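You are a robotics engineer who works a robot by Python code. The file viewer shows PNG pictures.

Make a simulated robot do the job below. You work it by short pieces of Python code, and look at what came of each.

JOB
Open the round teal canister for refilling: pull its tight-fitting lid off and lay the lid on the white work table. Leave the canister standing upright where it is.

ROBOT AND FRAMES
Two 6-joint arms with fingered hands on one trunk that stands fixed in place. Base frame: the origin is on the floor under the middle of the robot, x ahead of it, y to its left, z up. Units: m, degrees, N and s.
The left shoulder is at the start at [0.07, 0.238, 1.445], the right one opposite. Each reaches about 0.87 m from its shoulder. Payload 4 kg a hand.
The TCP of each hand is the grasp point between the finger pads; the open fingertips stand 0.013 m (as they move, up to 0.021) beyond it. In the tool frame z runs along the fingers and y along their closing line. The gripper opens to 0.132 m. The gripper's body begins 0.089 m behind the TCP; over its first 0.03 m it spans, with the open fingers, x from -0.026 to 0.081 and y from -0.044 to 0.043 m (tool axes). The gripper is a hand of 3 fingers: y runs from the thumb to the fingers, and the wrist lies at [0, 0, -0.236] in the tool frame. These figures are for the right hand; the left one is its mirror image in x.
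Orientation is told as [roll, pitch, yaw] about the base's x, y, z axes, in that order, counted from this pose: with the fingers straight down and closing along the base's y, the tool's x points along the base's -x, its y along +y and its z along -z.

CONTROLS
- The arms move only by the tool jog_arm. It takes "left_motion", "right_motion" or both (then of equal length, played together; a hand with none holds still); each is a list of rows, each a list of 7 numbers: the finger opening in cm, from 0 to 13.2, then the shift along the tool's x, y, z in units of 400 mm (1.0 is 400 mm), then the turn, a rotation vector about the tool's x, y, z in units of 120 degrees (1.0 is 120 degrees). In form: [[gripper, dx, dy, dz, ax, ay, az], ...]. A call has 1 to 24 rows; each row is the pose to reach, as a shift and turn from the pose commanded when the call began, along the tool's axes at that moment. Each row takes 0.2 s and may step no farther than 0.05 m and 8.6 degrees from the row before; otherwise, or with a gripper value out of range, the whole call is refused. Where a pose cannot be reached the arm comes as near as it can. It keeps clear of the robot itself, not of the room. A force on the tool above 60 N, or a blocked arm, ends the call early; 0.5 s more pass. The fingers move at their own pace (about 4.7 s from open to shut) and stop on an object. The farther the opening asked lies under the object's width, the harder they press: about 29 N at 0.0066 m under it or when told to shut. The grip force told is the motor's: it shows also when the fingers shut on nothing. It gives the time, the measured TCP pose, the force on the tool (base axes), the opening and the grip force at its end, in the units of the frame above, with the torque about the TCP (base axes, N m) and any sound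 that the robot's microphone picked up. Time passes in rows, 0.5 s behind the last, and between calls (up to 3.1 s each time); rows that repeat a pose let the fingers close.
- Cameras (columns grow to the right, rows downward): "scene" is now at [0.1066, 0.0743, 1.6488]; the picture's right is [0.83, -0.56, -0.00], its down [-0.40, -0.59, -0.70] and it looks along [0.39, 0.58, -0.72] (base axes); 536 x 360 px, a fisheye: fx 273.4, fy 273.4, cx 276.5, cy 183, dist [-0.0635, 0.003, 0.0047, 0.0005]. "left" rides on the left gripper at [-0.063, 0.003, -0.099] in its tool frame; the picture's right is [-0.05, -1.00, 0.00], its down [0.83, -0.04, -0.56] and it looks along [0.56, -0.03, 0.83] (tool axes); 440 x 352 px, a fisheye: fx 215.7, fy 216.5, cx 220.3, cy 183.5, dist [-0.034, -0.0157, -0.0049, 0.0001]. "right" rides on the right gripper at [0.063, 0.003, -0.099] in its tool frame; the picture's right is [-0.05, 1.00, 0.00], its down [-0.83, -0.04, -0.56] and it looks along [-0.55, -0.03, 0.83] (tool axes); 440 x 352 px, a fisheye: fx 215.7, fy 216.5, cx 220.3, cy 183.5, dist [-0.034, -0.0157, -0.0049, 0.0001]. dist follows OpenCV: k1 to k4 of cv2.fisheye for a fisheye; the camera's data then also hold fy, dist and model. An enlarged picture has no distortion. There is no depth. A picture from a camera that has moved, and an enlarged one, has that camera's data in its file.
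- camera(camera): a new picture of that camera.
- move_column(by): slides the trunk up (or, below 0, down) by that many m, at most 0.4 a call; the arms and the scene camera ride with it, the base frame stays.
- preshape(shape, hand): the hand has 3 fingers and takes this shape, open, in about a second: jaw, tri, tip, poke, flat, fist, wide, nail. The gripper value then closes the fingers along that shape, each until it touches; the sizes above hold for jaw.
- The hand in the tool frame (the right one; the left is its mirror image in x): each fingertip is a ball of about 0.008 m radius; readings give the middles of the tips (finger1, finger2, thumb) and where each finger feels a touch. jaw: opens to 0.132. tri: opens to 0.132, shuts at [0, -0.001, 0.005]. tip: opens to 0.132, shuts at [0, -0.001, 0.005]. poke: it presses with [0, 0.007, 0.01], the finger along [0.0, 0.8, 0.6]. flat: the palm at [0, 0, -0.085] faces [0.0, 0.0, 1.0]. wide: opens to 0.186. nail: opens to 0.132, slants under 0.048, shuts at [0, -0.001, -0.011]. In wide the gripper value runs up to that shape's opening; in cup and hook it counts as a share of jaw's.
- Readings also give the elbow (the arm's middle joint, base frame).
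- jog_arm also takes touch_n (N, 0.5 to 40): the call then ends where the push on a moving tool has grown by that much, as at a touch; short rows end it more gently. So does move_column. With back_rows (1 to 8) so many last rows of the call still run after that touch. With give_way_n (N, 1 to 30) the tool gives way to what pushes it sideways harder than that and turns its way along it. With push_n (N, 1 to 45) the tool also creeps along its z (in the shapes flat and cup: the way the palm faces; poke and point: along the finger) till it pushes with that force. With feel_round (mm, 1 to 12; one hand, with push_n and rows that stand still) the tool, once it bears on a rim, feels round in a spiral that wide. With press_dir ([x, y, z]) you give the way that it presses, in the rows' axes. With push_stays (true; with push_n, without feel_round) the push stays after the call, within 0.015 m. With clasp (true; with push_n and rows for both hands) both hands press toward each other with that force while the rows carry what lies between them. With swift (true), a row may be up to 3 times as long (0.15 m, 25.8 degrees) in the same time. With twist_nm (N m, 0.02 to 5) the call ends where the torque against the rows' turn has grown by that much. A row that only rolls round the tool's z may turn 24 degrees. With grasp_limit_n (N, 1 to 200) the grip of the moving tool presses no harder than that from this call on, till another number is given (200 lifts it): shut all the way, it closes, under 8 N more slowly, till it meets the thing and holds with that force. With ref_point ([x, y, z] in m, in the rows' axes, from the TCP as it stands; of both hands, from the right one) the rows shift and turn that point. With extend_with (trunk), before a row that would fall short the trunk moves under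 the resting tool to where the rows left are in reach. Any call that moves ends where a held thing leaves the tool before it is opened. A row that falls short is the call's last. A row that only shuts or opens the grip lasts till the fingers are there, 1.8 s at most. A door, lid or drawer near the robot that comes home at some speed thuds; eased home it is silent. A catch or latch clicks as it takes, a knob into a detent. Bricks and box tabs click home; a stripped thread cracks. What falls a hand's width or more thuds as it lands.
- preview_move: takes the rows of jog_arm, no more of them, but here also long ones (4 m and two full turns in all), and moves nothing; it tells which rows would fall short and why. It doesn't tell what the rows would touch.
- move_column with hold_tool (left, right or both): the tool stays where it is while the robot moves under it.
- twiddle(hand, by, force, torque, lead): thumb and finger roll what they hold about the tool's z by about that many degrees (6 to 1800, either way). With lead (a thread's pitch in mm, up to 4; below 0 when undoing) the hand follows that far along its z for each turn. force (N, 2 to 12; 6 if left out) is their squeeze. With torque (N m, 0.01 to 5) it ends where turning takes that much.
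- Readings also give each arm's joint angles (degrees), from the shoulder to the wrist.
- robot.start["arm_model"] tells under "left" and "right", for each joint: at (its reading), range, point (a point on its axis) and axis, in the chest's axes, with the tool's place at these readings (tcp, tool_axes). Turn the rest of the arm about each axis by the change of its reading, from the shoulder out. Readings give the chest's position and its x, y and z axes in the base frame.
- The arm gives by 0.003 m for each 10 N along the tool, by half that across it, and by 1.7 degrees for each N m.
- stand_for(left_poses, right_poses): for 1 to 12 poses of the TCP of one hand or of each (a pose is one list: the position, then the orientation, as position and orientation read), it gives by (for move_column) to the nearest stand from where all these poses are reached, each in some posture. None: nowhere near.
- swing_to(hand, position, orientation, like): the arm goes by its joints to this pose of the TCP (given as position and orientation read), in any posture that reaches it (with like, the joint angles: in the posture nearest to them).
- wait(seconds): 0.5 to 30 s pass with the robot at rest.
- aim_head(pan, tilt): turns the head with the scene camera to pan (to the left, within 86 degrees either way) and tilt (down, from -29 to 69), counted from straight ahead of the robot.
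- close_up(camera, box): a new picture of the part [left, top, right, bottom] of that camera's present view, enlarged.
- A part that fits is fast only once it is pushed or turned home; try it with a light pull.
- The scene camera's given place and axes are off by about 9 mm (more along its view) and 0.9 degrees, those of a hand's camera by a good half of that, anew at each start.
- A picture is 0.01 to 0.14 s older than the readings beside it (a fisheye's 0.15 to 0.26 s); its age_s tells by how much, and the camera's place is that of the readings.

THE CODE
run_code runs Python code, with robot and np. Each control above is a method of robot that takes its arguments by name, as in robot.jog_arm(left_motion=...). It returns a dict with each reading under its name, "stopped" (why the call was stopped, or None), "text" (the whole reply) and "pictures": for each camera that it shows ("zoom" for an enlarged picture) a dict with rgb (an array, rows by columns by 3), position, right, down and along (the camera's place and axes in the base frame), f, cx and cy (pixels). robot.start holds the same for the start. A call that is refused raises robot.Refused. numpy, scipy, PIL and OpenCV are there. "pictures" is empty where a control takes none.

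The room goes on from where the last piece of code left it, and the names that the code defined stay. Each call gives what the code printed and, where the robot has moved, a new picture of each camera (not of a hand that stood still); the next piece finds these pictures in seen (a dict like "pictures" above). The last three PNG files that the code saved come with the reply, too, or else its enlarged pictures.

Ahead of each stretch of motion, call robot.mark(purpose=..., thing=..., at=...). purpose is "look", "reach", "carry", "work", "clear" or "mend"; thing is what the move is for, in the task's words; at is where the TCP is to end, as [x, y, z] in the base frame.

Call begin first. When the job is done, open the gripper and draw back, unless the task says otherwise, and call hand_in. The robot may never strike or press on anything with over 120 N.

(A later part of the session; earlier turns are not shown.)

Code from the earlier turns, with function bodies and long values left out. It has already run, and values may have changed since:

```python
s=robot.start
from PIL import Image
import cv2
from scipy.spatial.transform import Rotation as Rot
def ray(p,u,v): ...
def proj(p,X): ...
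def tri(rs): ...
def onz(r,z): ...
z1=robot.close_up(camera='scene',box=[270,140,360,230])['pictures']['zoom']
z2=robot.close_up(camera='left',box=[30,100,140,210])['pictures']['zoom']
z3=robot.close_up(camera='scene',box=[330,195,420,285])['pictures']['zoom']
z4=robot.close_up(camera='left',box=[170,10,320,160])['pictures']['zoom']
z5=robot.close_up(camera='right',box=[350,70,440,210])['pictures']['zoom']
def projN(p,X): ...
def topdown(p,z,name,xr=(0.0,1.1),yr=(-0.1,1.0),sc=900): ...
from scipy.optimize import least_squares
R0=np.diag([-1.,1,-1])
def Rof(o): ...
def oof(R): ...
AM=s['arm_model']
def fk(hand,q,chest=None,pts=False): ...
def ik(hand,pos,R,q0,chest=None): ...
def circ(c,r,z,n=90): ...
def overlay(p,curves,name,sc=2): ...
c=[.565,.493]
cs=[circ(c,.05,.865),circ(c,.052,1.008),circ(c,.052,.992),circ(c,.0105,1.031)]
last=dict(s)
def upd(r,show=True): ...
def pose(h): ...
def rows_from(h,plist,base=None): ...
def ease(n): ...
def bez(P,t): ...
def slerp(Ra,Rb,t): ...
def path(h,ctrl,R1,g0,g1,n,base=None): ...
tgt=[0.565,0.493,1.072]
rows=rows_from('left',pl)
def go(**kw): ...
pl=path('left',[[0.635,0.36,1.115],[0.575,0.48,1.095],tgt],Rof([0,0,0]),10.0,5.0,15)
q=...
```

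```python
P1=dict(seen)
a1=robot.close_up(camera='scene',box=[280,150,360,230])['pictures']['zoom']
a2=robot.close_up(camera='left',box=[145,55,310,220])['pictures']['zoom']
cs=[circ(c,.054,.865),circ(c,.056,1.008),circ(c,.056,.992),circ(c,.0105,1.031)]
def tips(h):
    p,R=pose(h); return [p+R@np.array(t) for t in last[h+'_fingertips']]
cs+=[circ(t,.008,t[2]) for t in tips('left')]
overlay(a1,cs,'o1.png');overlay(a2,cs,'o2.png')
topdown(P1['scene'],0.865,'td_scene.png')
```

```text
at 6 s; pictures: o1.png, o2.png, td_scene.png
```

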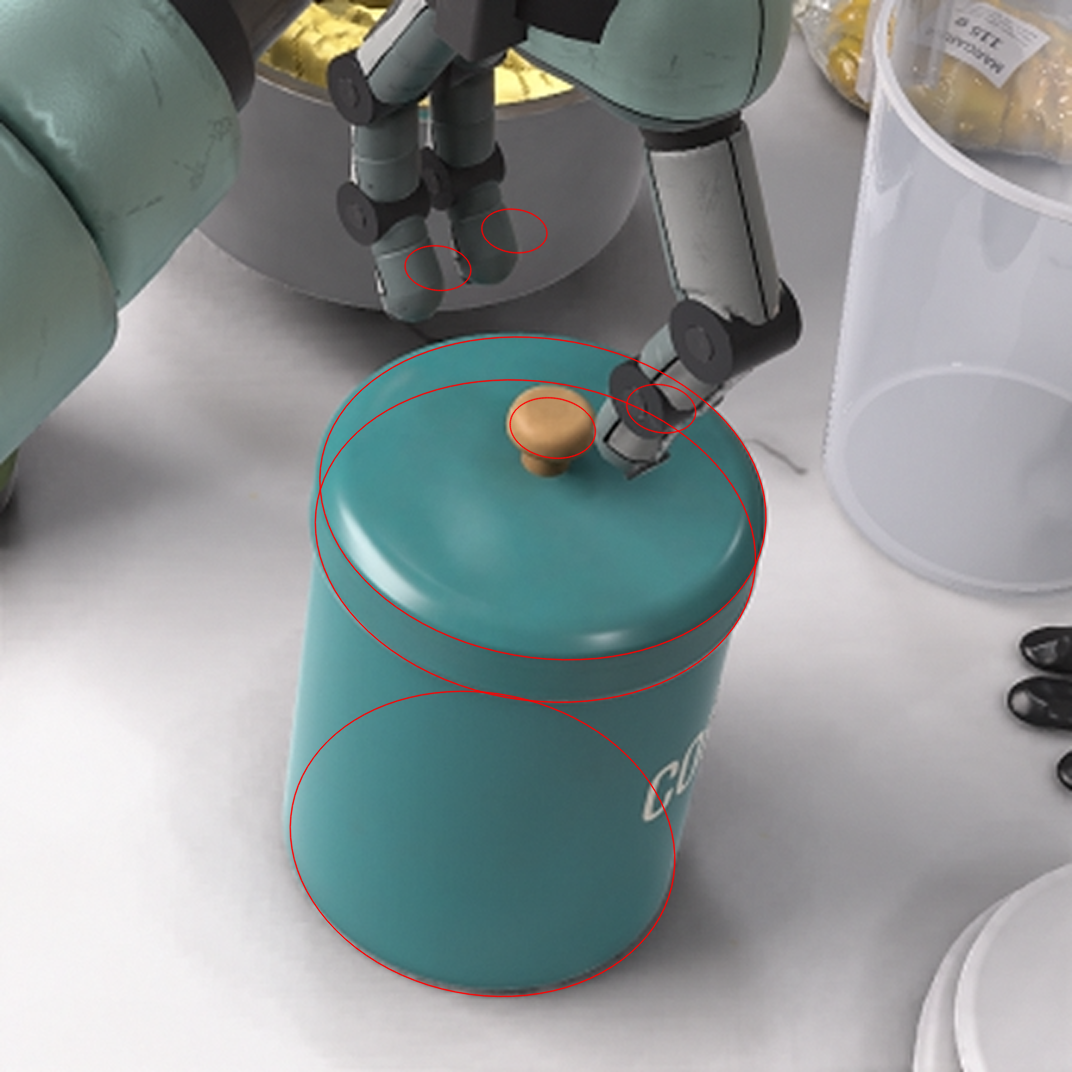

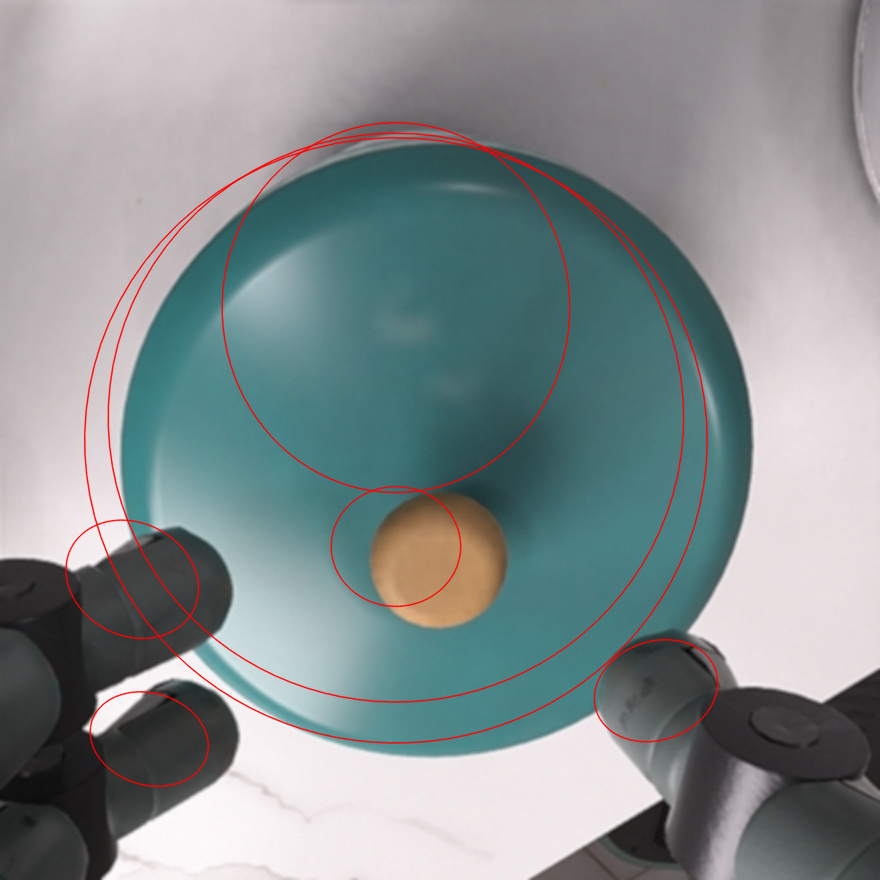

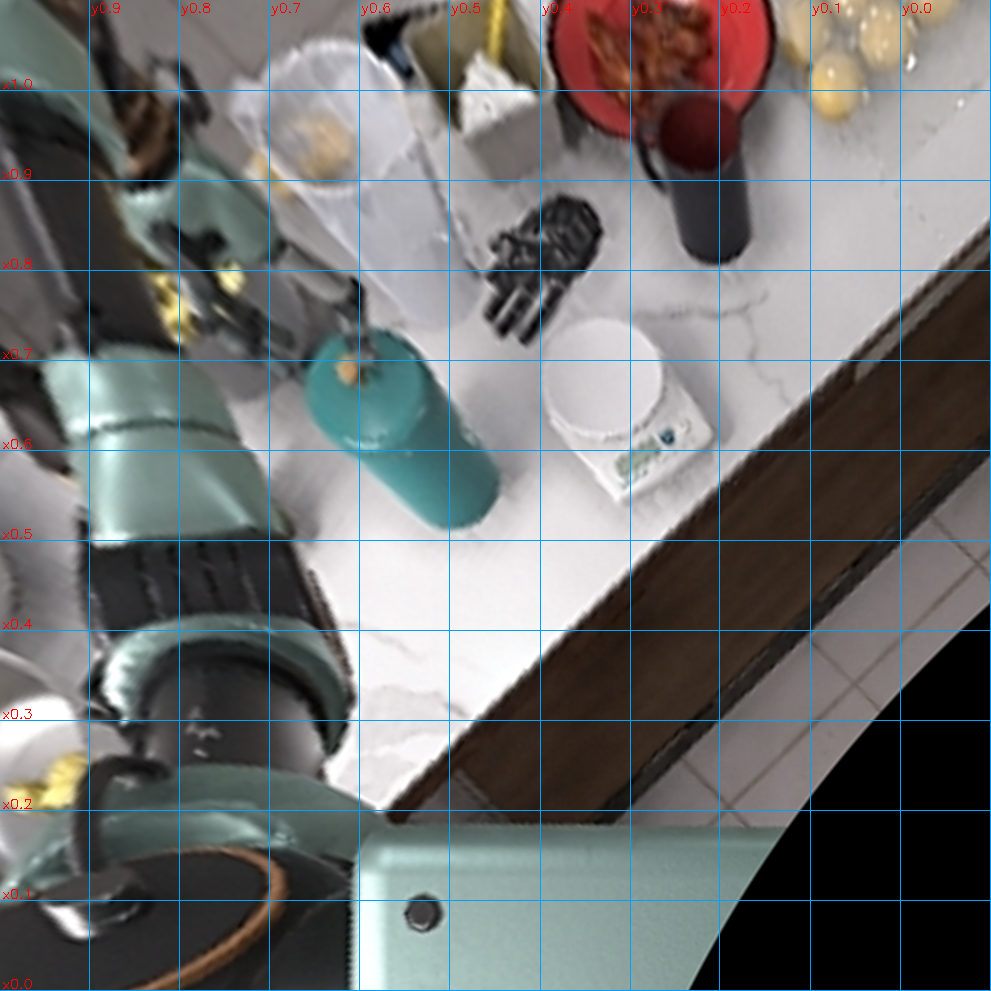

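```python
def corr(p,e):
    A=np.stack([p['right'],p['down'],p['along']],1)
    q=dict(p); q['position']=np.array(p['position'])+A@e[:3]
    B=A@Rot.from_rotvec(e[3:]).as_matrix()
    q['right'],q['down'],q['along']=B[:,0],B[:,1],B[:,2]; return q
h=lambda u,v:((u+.5)/2-.5,(v+.5)/2-.5)
T=tips('left'); print(T)
obs=[('scene',a1,h(485,252),T[0]),('scene',a1,h(412,290),T[1]),('scene',a1,h(630,443),T[2]),
('left',a2,h(172,587),T[0]),('left',a2,h(185,733),T[1]),('left',a2,h(655,690),T[2]),
('scene',a1,h(551,423),'knob'),('left',a2,h(438,560),'knob'),('scene',z1,(302,246),'knob'),('left',z2,(209,303),'knob'),
('scene',z3,(490,297),'v1'),('left',z4,(269,154),'v1'),('scene',z3,(294,167),'v2'),('left',z4,(80,183),'v2'),
('scene',z3,(441,285),'v3'),('left',z4,(229,184),'v3'),('scene',z3,(499,385),'v4'),('left',z4,(301,240),'v4'),
('scene',z3,(212,293),'btn'),('left',z4,(128,380),'btn'),('left',P1['left'],(377.5,109.5),'btn'),('right',z5,(362,263),'btn')]
init={'knob':[.565,.493,1.03],'v1':[.775,.145,.865],'v2':[.749,.294,.865],'v3':[.755,.171,.865],'v4':[.72,.103,.865],'btn':[.6,.25,.9]}
def BA(obs,init):
    names=list(init); cams=['scene','left','right']
    def un(x): return {k:x[6*i:6*i+6] for i,k in enumerate(cams)},{k:x[18+3*i:21+3*i] for i,k in enumerate(names)}
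    def f(x):
        E,X=un(x); out=[]
        for cam,p,uv,pt in obs:
            o,d=ray(corr(p,E[cam]),*uv); Y=X[pt] if isinstance(pt,str) else pt
            out+=list(np.cross(Y-o,d)/0.001)
        for k in cams:
            sc=1 if k=='scene' else .6
            out+=list(E[k][:3]/(np.array([.005,.005,.008])*sc))+list(E[k][3:]/(np.radians(.6)*sc))
        vs=[X[k][2] for k in names if k[0]=='v']; out+=list((np.array(vs)-np.mean(vs))/.0005)
        return np.array(out)
    r=least_squares(f,np.r_[np.zeros(18),np.concatenate([init[k] for k in names])])
    E,X=un(r.x); print(np.linalg.norm(r.fun[:3*len(obs)].reshape(-1,3),axis=1).round(1))
    for k in cams: print(k,(E[k][:3]*1000).round(1),np.degrees(E[k][3:]).round(2))
    for k in names: print(k,X[k].round(4))
    return E,X
E,X=BA(obs,init)
c=X['knob'][:2]; zk=X['knob'][2]; zt=X['v1'][2]
cs=[circ(c,.055,zt),circ(c,.057,zk-.026),circ(c,.057,zk-.04),circ(c,.0108,zk),circ(c,.006,zk-.014)]+[circ(t,.008,t[2]) for t in T]
overlay(corr(a1,E['scene']),cs,'o1.png');overlay(corr(a2,E['left']),cs,'o2.png');overlay(corr(z2,E['left']),cs[:5],'o3.png')
```

```text
[array([0.57523329, 0.5258207 , 1.06707924]), array([0.55103267, 0.52607847, 1.06702148]), array([0.56295149, 0.45869917, 1.06770088])]
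[0.9 1.1 1.5 0.4 0.5 0.4 0.6 0.8 0.4 0.9 0.4 0.4 0.2 0.2 1.2 1.2 0.5 0.4
 0.1 0.5 0.4 0.2]
scene [ 5.1 -1.3 11.9] [ 0.29  0.26 -0.55]
left [-3.   0.4 -7.9] [-0.05  0.17 -0.05]
right [-0.9 -1.4  1.3] [ 0.08 -0.12 -0.22]
knob [0.5699 0.4899 1.0426]
v1 [0.7773 0.1496 0.8813]
v2 [0.7517 0.2956 0.8813]
v3 [0.7575 0.1755 0.8812]
v4 [0.724  0.1086 0.8814]
btn [0.6027 0.2518 0.9075]
at 6 s; pictures: o1.png, o2.png, o3.png
```

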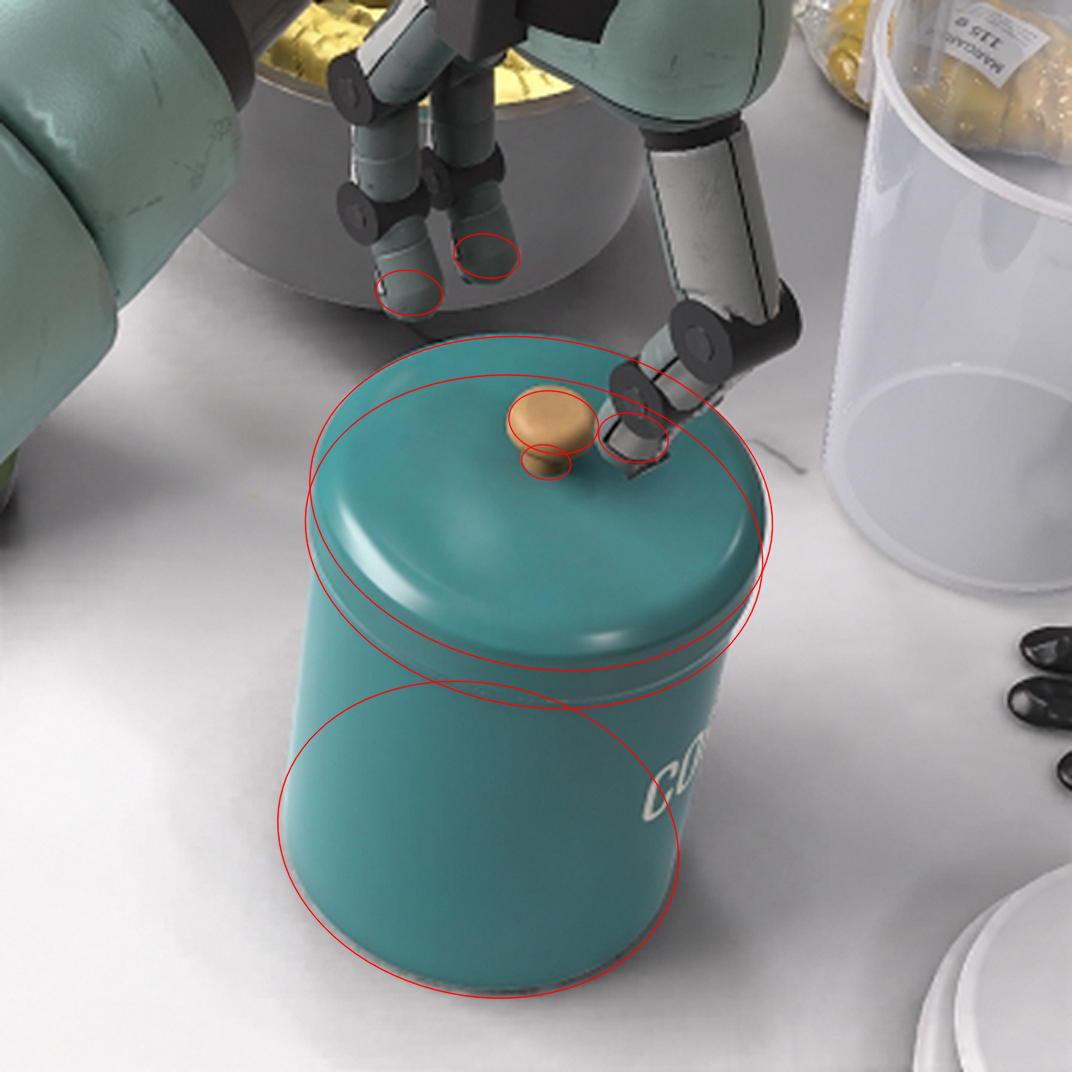

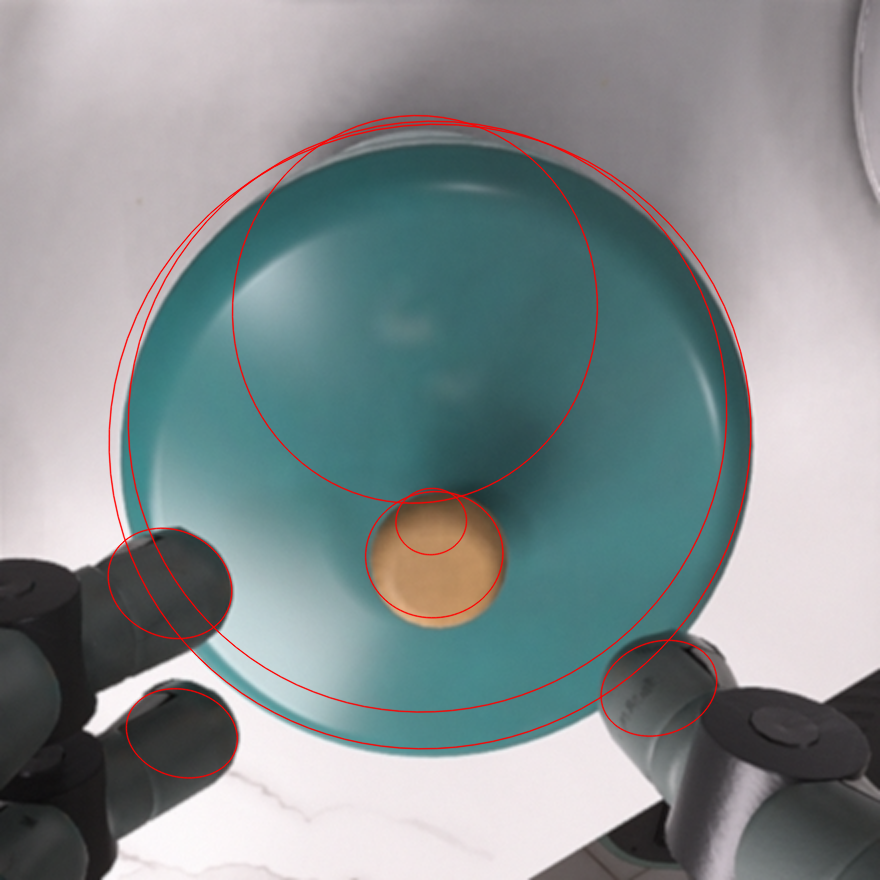

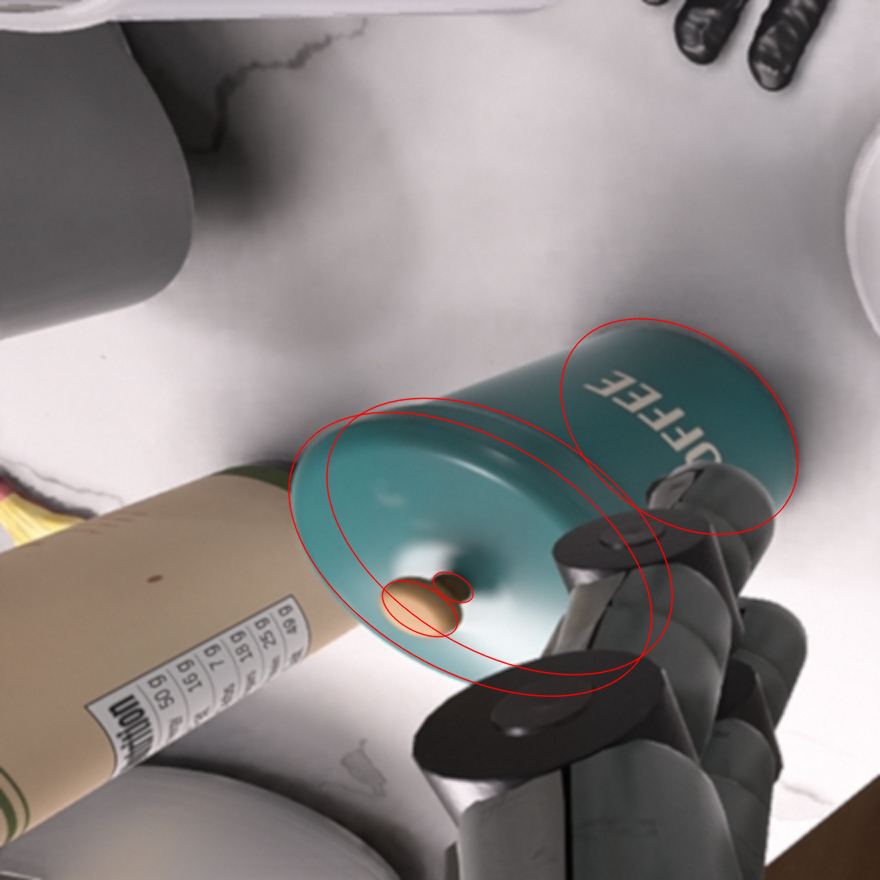

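```python
tgt=[0.569,0.4895,1.043]
robot.mark(purpose='reach',thing="canister's lid",at=tgt)
pl=path('left',[[0.569,0.4895,1.06],tgt],Rof([0,0,0]),5.0,3.6,7)
r=go(left_motion=rows_from('left',pl),touch_n=3)
b1=robot.close_up(camera='scene',box=[295,160,350,205])['pictures']['zoom']
b2=robot.close_up(camera='left',box=[150,110,300,250])['pictures']['zoom']
```

```text
clock: 7.4
left_position: [0.5706, 0.4889, 1.0428]
left_orientation: [0.0, 0.1, 0.1]
left_wrist_force: [-0.7, -0.2, 0.4]
left_moment: [-0.02, 0.01, 0.0]
left_grip_width: 0.0361
left_grip_force: 0.1
left_shape: jaw
left_fingertips: [[-0.0119, 0.026, 0.0043], [0.0117, 0.0271, 0.005], [-0.0002, -0.027, 0.0044]]
left_joint angles: [38.0, 30.1, 0.0, 60.7, 23.9, -101.7, 75.5]
left_elbow: [0.2652, 0.3966, 1.2459]
right_position: [0.6553, -0.2366, 1.159]
right_orientation: [-0.1, 0.0, 0.0]
right_wrist_force: [1.0, -0.4, -0.4]
right_moment: [-0.01, 0.03, 0.03]
right_grip_width: 0.1322
right_grip_force: 0.1
right_shape: jaw
right_fingertips: [[0.0128, 0.0738, 0.0047], [-0.0124, 0.0736, 0.0048], [-0.0003, -0.0752, 0.004]]
right_joint angles: [56.5, 0.0, 0.0, 58.6, 0.0, -115.0, -90.0]
right_elbow: [0.3515, -0.2362, 1.2933]
left joints allow a turn about the tool's z of: [240.0, -90.0]
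trunk travel left (down, up): [-0.89, 0.05]
chest position: [0.0042, 0.0013, 1.4441]
chest axes: [[1.0, 0.0, -0.0034], [0.0, 1.0, -0.0008], [0.0034, 0.0008, 1.0]]
head pan, tilt: [55.9, 45.7]
at 7 s; pictures: scene, left, 022_zoom.png, 023_zoom.png
```

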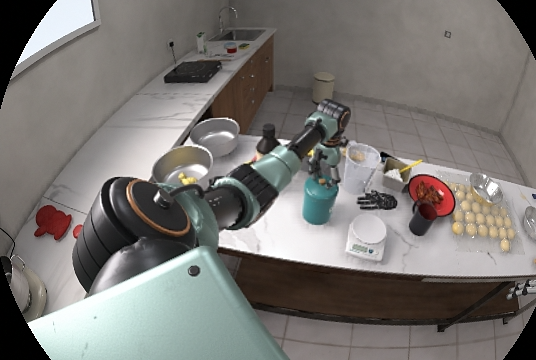

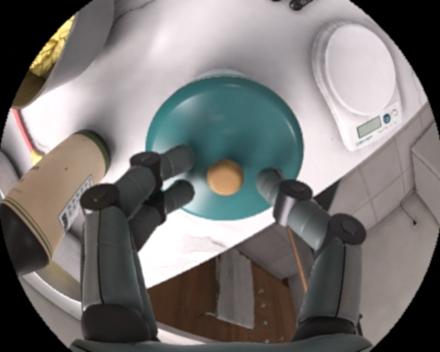

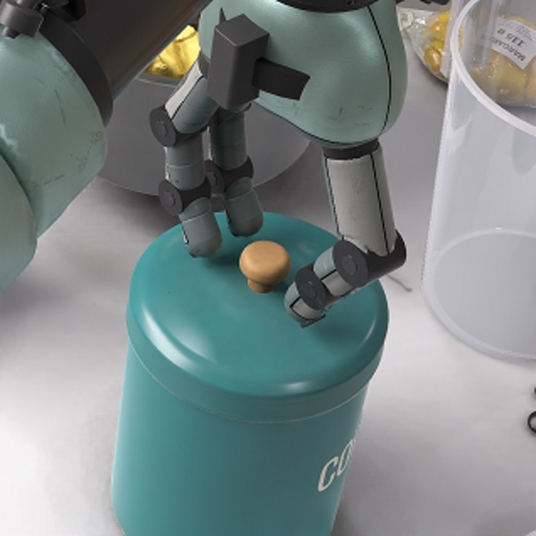

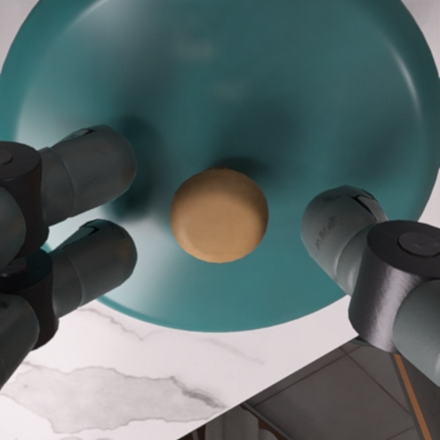

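```python
def brief(r,hs=('left',)):
    for l in r['text'].split('\n'):
        if l.startswith(('chest axes','head pan','trunk travel')): continue
        if any(l.startswith(o+'_') for o in ('left','right') if o not in hs): continue
        print(l)
def upd(r,show=True,hs=('left',)):
    last.update({k:v for k,v in r.items() if k!='pictures'})
    if show: brief(r,hs)
    return r
def go(**kw):
    pv=robot.preview_move(**{k:v for k,v in kw.items() if k.endswith('_motion')})['text']
    if 'fall short' in pv:
        print('NOT RUN:',pv); return None
    return upd(robot.jog_arm(**kw),hs=[k[:-7] for k in kw if k.endswith('_motion')])
robot.mark(purpose='reach',thing="canister's lid",at=tgt)
r=go(left_motion=[[0,0,0,0,0,0,0]]*3)
b3=robot.close_up(camera='scene',box=[285,165,355,230])['pictures']['zoom']
b4=robot.close_up(camera='left',box=[150,110,300,250])['pictures']['zoom']
```

```text
clock: 9.4
left_position: [0.5709, 0.4891, 1.0427]
left_orientation: [0.0, 0.1, 0.1]
left_wrist_force: [0.1, -1.4, 0.2]
left_mean force: [0.08, -0.1, 0.22]
left_moment: [-0.06, -0.01, 0.0]
left_grip_width: 0.0127
left_grip_force: 20.3
left_shape: jaw
left_fingertips: [[-0.0115, 0.0123, 0.0047], [0.0122, 0.0098, 0.0048], [-0.0004, -0.0161, 0.0031]]
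left_touch: [[-0.008, 0.0091, 0.004], [0.008, 0.007, 0.0035], [-0.001, -0.0108, 0.0036]]
left_joint angles: [38.1, 30.2, 0.0, 60.6, 23.9, -101.6, 75.5]
left_elbow: [0.2649, 0.3984, 1.243]
left joints allow a turn about the tool's z of: [240.0, -90.0]
chest position: [0.0041, 0.0013, 1.4441]
heard: pop
at 9 s; pictures: scene, left, 027_zoom.png, 028_zoom.png
```

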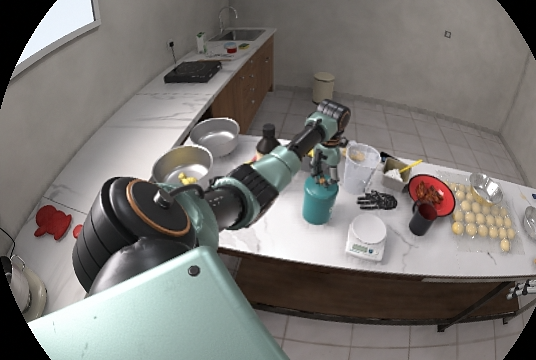

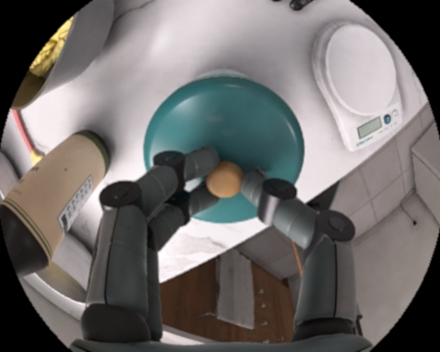

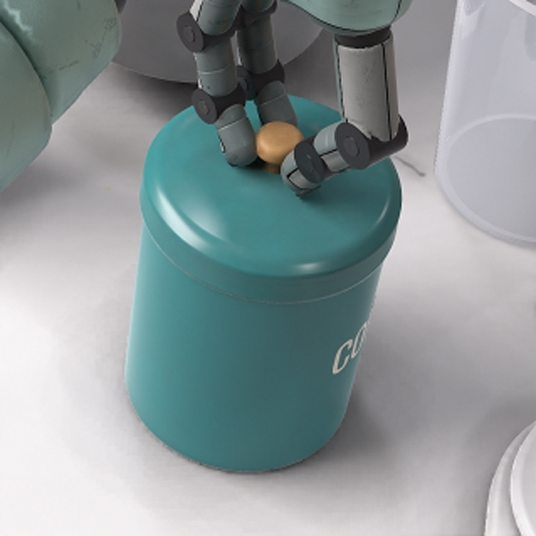

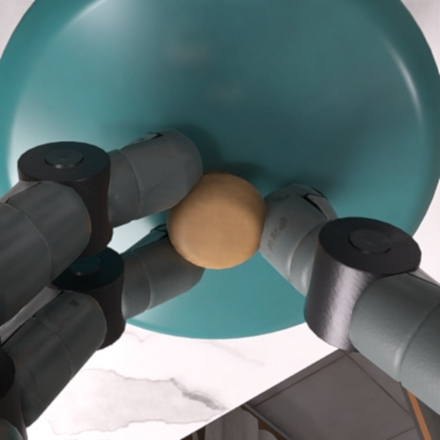

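```python
p,R=pose('left'); grip_p=p.copy()
robot.mark(purpose='work',thing="canister's lid",at=list(p+[0,0,0.008]))
rows=[[0,0,0,-d/0.4,0,0,0] for d in (0.001,0.0025,0.0045,0.0065,0.008)]
r=go(left_motion=rows)
b5=robot.close_up(camera='scene',box=[285,165,355,230])['pictures']['zoom']
b6=robot.close_up(camera='left',box=[150,110,300,250])['pictures']['zoom']
Image.fromarray(np.hstack([b3['rgb'],b5['rgb']])).save('cmp.png');Image.fromarray(np.hstack([b4['rgb'],b6['rgb']])).save('cmp2.png')
```

```text
clock: 10.7
left_position: [0.5693, 0.4896, 1.0511]
left_orientation: [0.0, 0.1, 0.1]
left_wrist_force: [0.9, -0.1, -1.0]
left_moment: [-0.01, 0.01, 0.05]
left_grip_width: 0.0127
left_grip_force: 20.6
left_shape: jaw
left_fingertips: [[-0.0115, 0.0123, 0.0047], [0.0122, 0.0098, 0.0048], [-0.0004, -0.0161, 0.0031]]
left_touch: [[-0.0076, 0.0089, 0.0046], [0.0079, 0.0069, 0.0025], [-0.0008, -0.0096, 0.0027]]
left_joint angles: [38.3, 30.4, 0.0, 61.6, 24.1, -102.8, 75.8]
left_elbow: [0.2657, 0.4002, 1.2468]
left joints allow a turn about the tool's z of: [240.0, -90.0]
chest position: [0.0043, 0.0014, 1.4441]
at 11 s; pictures: scene, left, cmp.png, cmp2.png
```

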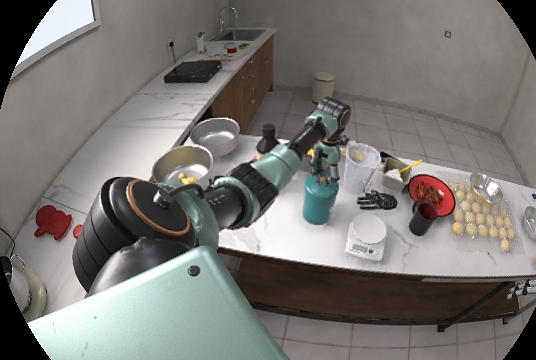

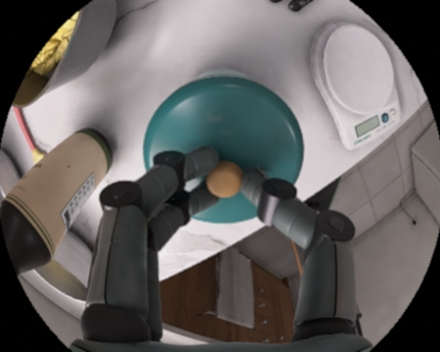

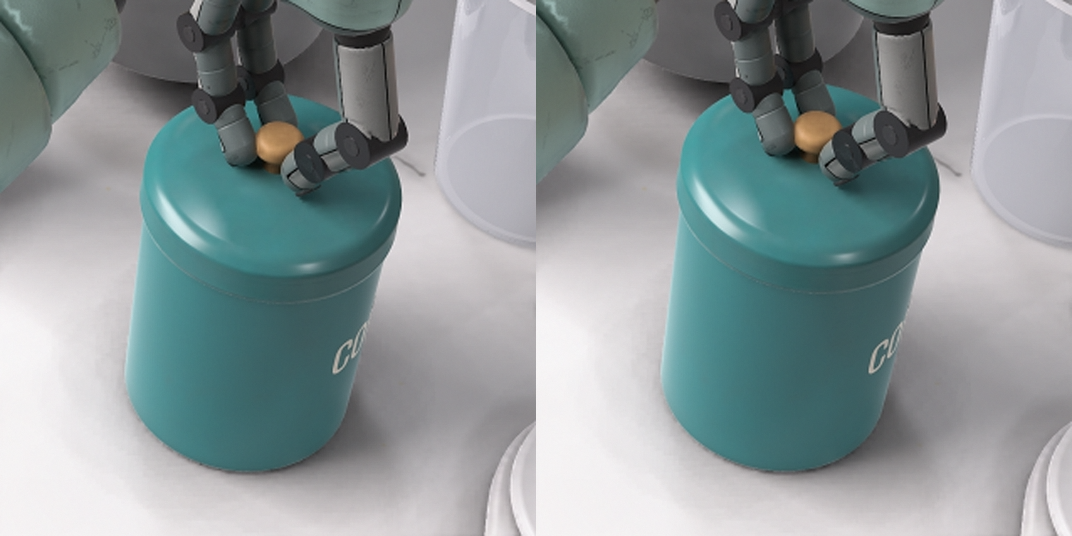

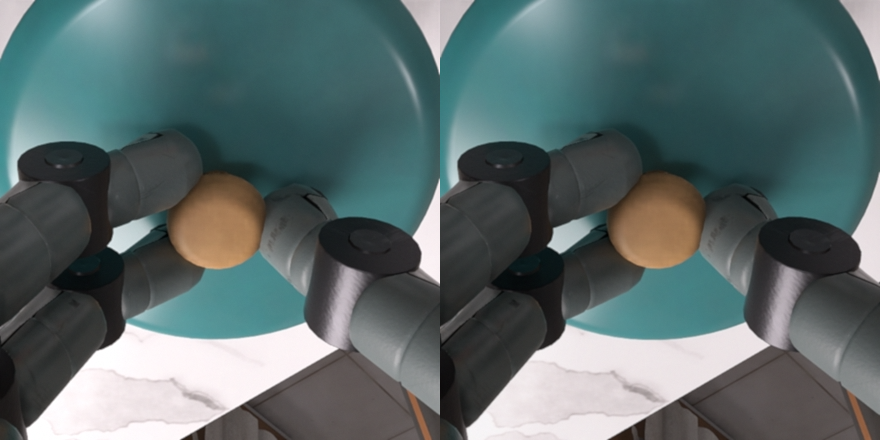

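```python
p,R=pose('left')
robot.mark(purpose='work',thing="canister's lid",at=list(p+[0,0,0.04]))
rows=[[0,0,0,-d/0.4,0,0,0] for d in (0.002,0.005,0.009,0.014,0.021,0.03,0.037,0.04)]
r=go(left_motion=rows)
b7=robot.close_up(camera='scene',box=[220,140,360,270])['pictures']['zoom']
pl_=robot.camera(camera='left')['pictures']['left']
spot=[0.425,0.535]
cs=[circ(spot,.056,0.88),circ([.569,.4895],.053,0.88)]
overlay(corr(b7,E['scene']),cs,'o1.png');overlay(corr(pl_,E['left']),cs,'o2.png',3)
```

```text
clock: 12.7
left_position: [0.5711, 0.4904, 1.0912]
left_orientation: [0.0, 0.1, 0.1]
left_wrist_force: [-0.2, -0.6, -1.0]
left_moment: [0.02, -0.01, 0.02]
left_grip_width: 0.013
left_grip_force: 28.7
left_shape: jaw
left_fingertips: [[-0.0115, 0.0123, 0.0047], [0.0131, 0.0088, 0.004], [-0.0004, -0.0161, 0.0031]]
left_touch: [[-0.0076, 0.0091, 0.0044], [0.0074, 0.0071, 0.0034], [-0.0004, -0.0094, 0.0024]]
left_joint angles: [40.3, 31.7, 0.0, 65.4, 25.1, -108.4, 76.8]
left_elbow: [0.2685, 0.4071, 1.258]
left joints allow a turn about the tool's z of: [240.0, -90.0]
chest position: [0.0043, 0.0015, 1.4441]
at 13 s; pictures: scene, left, o1.png, o2.png
```

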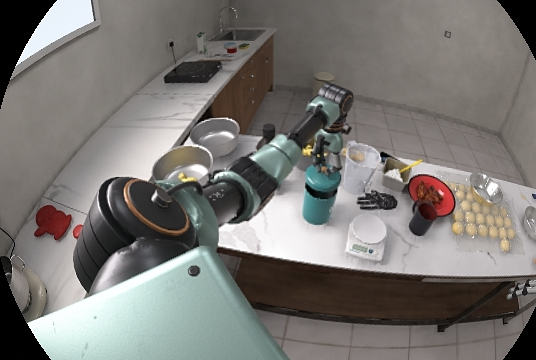

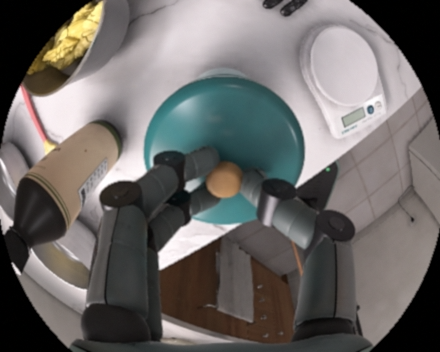

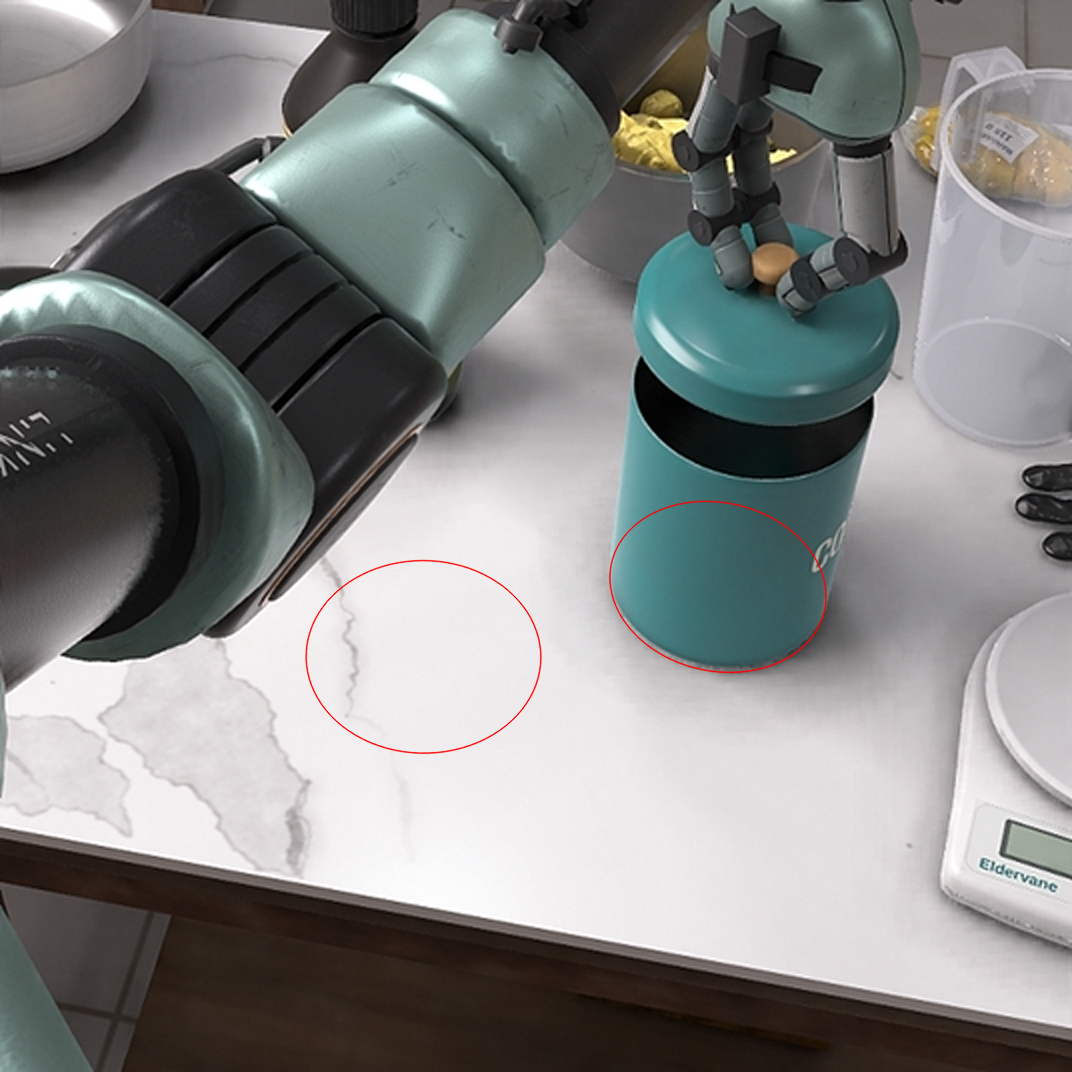

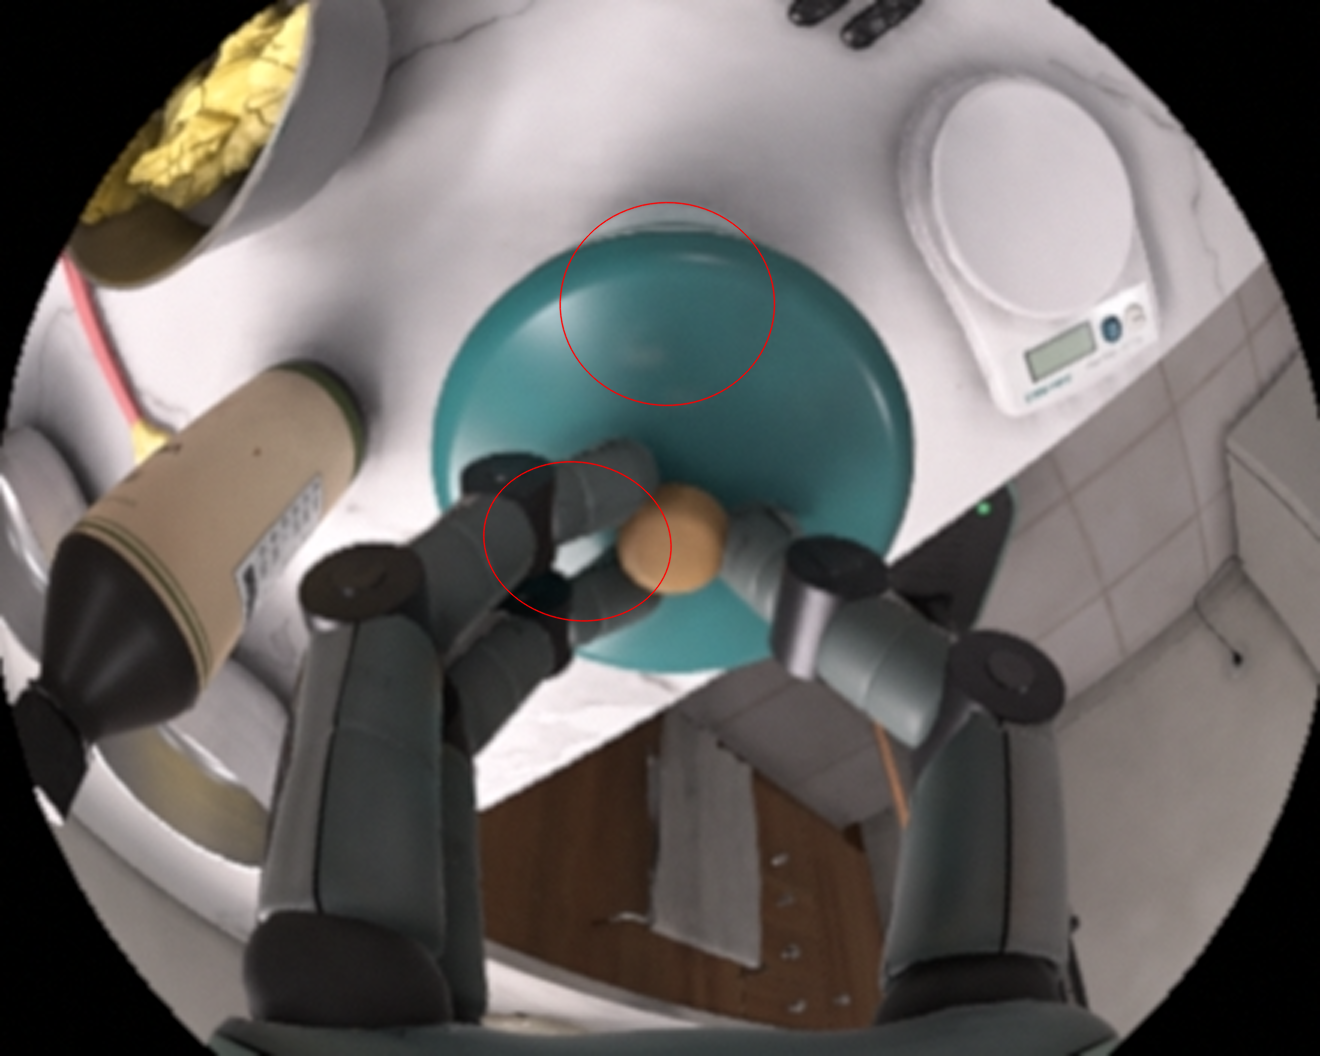

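```python
spot=[0.40,0.55]
pl=path('left',[[0.46,0.53,1.091],[0.40,0.55,1.10],[0.395,0.552,1.08],[0.40,0.55,1.04],spot+[0.938]],Rof([0,0,0]),0,0,20)
q=last['left_joint angles']; pp=pose('left')[0]
for g,p,R in pl:
    q,e=ik('left',p,R,q); print(p.round(3),q,e,'gap',round(np.linalg.norm(p[:2]-[.569,.4895])-.11,3),'over rim',round(p[2]-.04-1.022,3),'step',round(np.linalg.norm(p-pp),3)); pp=p
print([x.round(3) for x in fk('left',q,pts=True)[2]])
print(robot.preview_move(left_motion=rows_from('left',pl))['text'])
```

```text
[0.568 0.492 1.091] [  40.7   31.6    0.    64.2   24.6 -107.8   76.2] 0.0 gap -0.108 over rim 0.029 step 0.004
[0.558 0.495 1.091] [  38.5   33.1    0.    66.9   26.7 -108.5   77. ] 0.0 gap -0.097 over rim 0.029 step 0.01
[0.542 0.501 1.091] [  35.2   35.6    0.    70.9   30.2 -109.2   78.5] 0.0 gap -0.081 over rim 0.029 step 0.016
[0.523 0.508 1.092] [  31.    39.     0.    75.5   34.9 -109.4   80.4] 0.0 gap -0.06 over rim 0.03 step 0.021
[0.501 0.515 1.092] [  26.    43.4    0.    80.1   40.7 -108.8   82.9] 0.0 gap -0.037 over rim 0.03 step 0.023
[0.478 0.523 1.092] [  20.5   48.5    0.    84.4   47.1 -106.9   85.7] 0.0 gap -0.013 over rim 0.03 step 0.024
[0.457 0.53  1.091] [  14.7   54.1    0.    88.    53.7 -103.6   88.4] 0.0 gap 0.009 over rim 0.029 step 0.022
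[0.439 0.537 1.089] [  8.8  59.8   0.   90.7  59.9 -99.2  90.7] 0.0 gap 0.029 over rim 0.027 step 0.02
[0.424 0.542 1.085] [  3.   64.9   0.   92.6  65.1 -94.2  92.4] 0.0 gap 0.044 over rim 0.023 step 0.016
[0.413 0.546 1.078] [ -1.8  68.7   0.   93.6  68.6 -89.5  93.4] 0.0 gap 0.056 over rim 0.016 step 0.013
[0.406 0.548 1.068] [ -5.1  70.3   0.   93.8  70.1 -86.3  93.6] 0.0 gap 0.063 over rim 0.006 step 0.013
[0.402 0.549 1.054] [ -6.4  69.5   0.   93.2  69.2 -84.7  93. ] 0.0 gap 0.067 over rim -0.008 step 0.014
[0.4   0.55  1.038] [ -6.3  67.    0.   92.   66.8 -84.5  91.8] 0.0 gap 0.069 over rim -0.024 step 0.016
[0.399 0.55  1.02 ] [ -5.5  63.5   0.   90.2  63.5 -84.6  90.2] 0.0 gap 0.07 over rim -0.042 step 0.018
[0.399 0.55  1.001] [ -4.5  59.9   0.   88.   60.  -84.5  88.3] 0.0 gap 0.07 over rim -0.061 step 0.019
[0.4   0.55  0.981] [ -3.5  56.5   0.   85.5  56.8 -84.1  86.3] 0.0 gap 0.07 over rim -0.081 step 0.019
[0.4   0.55  0.964] [ -2.5  53.6   0.   83.1  54.1 -83.4  84.4] 0.0 gap 0.07 over rim -0.098 step 0.017
[0.4  0.55 0.95] [ -1.7  51.5   0.   81.   52.1 -82.7  82.9] 0.0 gap 0.07 over rim -0.112 step 0.014
[0.4   0.55  0.941] [ -1.2  50.2   0.   79.6  50.8 -82.2  82. ] 0.0 gap 0.07 over rim -0.121 step 0.009
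[0.4   0.55  0.938] [ -1.   49.7   0.   79.1  50.4 -82.   81.6] 0.0 gap 0.07 over rim -0.124 step 0.003
[array([0.071, 0.168, 1.445]), array([0.071, 0.238, 1.445]), array([0.07 , 0.311, 1.383]), array([0.097, 0.482, 1.237]), array([0.19 , 0.519, 1.204]), array([0.4  , 0.55 , 1.174]), array([0.4  , 0.55 , 1.119])]
every row is in reach
left fingertips at the last pose, as now bent (base frame): [[0.412, 0.562, 0.932], [0.388, 0.559, 0.933], [0.4, 0.534, 0.934]]
at 13 s; pictures: scene
```

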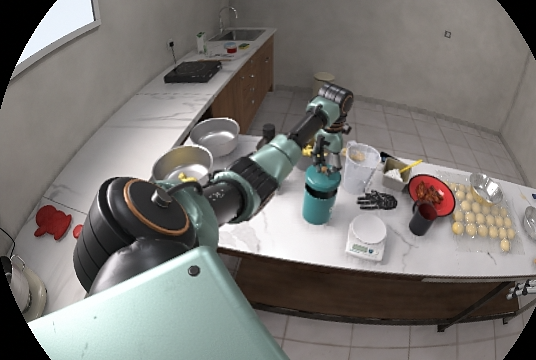

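```python
robot.mark(purpose='carry',thing="canister's lid",at=spot+[0.92])
pl=path('left',[[0.48,0.522,1.092],[0.41,0.547,1.095],[0.398,0.551,1.05],spot+[0.938]],Rof([0,0,0]),0,0,16)
print([(round(np.linalg.norm(p[:2]-[.569,.4895])-.11,3),round(p[2]-.04-1.022,3)) for g,p,R in pl])
r=go(left_motion=rows_from('left',pl))
if r is not None and r['stopped'] is None and abs(r['left_position'][2]-0.938)<0.004 and r['left_wrist_force'][2]<1.5:
    rows=[[0,0,0,d/0.4,0,0,0] for d in np.arange(1,17)*0.002]
    r=go(left_motion=rows,touch_n=2.5)
b8=robot.close_up(camera='scene',box=[220,150,350,270])['pictures']['zoom']
```

```text
[(np.float64(-0.107), np.float64(0.029)), (np.float64(-0.097), np.float64(0.029)), (np.float64(-0.08), np.float64(0.029)), (np.float64(-0.058), np.float64(0.029)), (np.float64(-0.034), np.float64(0.028)), (np.float64(-0.009), np.float64(0.026)), (np.float64(0.014), np.float64(0.02)), (np.float64(0.034), np.float64(0.011)), (np.float64(0.049), np.float64(-0.003)), (np.float64(0.059), np.float64(-0.022)), (np.float64(0.065), np.float64(-0.043)), (np.float64(0.068), np.float64(-0.067)), (np.float64(0.07), np.float64(-0.089)), (np.float64(0.07), np.float64(-0.108)), (np.float64(0.07), np.float64(-0.12)), (np.float64(0.07), np.float64(-0.124))]
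clock: 16.3
left_position: [0.3996, 0.5491, 0.9364]
left_orientation: [-0.4, -0.2, -0.1]
left_wrist_force: [-0.7, 0.6, -1.0]
left_moment: [0.01, 0.0, 0.02]
left_grip_width: 0.013
left_grip_force: 29.0
left_shape: jaw
left_fingertips: [[-0.0115, 0.0123, 0.0047], [0.0131, 0.0088, 0.004], [-0.0004, -0.0161, 0.0031]]
left_touch: [[-0.0081, 0.0091, 0.0037], [0.0083, 0.0074, 0.0025], [-0.0007, -0.0103, 0.0029]]
left_joint angles: [-2.2, 50.6, 0.0, 80.0, 51.7, -81.2, 82.2]
left_elbow: [0.0934, 0.4864, 1.2387]
left joints allow a turn about the tool's z of: [250.0, -90.0]
chest position: [0.0036, 0.0024, 1.444]
clock: 18.9
left_position: [0.4007, 0.5488, 0.9192]
left_orientation: [-0.2, -0.4, 0.0]
left_wrist_force: [0.5, 0.3, -0.1]
left_moment: [0.01, -0.03, -0.01]
left_grip_width: 0.0135
left_grip_force: 28.4
left_shape: jaw
left_fingertips: [[-0.0115, 0.0123, 0.0047], [0.0131, 0.0088, 0.004], [-0.0004, -0.0161, 0.0031]]
left_touch: [[-0.0087, 0.0086, 0.0054], [0.0085, 0.0069, 0.0031], [-0.0013, -0.0097, 0.0016]]
left_joint angles: [-1.2, 48.2, 0.0, 77.4, 49.5, -79.9, 80.5]
left_elbow: [0.0965, 0.4786, 1.2282]
left joints allow a turn about the tool's z of: [250.0, -90.0]
chest position: [0.0039, 0.0024, 1.444]
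stopped in row 10 (left hand): the force on the tool changed by as much as was asked; the commanded pose now lies on the row's line, as far along as the tool got
at 19 s; pictures: scene, left, 046_zoom.png
```

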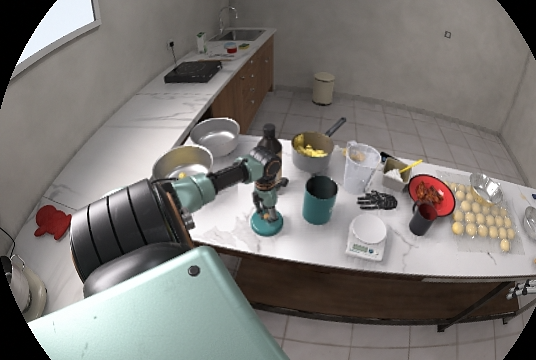

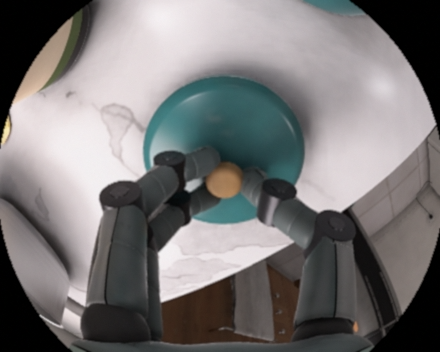

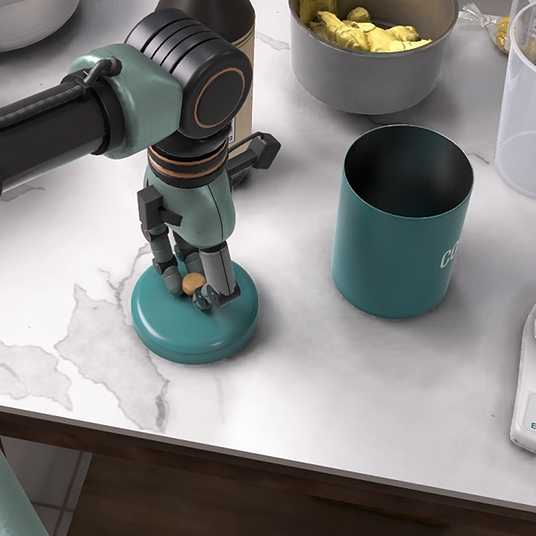

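```python
end=[0.40,0.549,1.07]
robot.mark(purpose='clear',thing="canister's lid",at=end)
pl=path('left',[end],pose('left')[1],4.5,8.0,9)
rows=[[4.5,0,0,0,0,0,0]]+rows_from('left',pl)
r=go(left_motion=rows)
b9=robot.close_up(camera='scene',box=[220,150,350,270])['pictures']['zoom']
overlay(corr(b9,E['scene']),[circ([.569,.4895],.053,0.88),circ([.40,.548],.056,0.88)],'o1.png')
```

```text
clock: 22.9
left_position: [0.3975, 0.5501, 1.0719]
left_orientation: [-0.3, -0.2, -0.4]
left_wrist_force: [-0.3, 0.2, 0.2]
left_moment: [0.03, 0.02, 0.03]
left_grip_width: 0.0787
left_grip_force: 0.0
left_shape: jaw
left_fingertips: [[-0.0128, 0.0464, 0.0047], [0.0116, 0.0479, 0.0049], [-0.0001, -0.0492, 0.004]]
left_joint angles: [-13.4, 79.8, 0.0, 96.0, 78.6, -77.3, 95.6]
left_elbow: [0.0867, 0.5533, 1.3852]
left joints allow a turn about the tool's z of: [260.0, -70.0]
chest position: [0.0036, 0.0026, 1.444]
at 23 s; pictures: scene, left, o1.png
```

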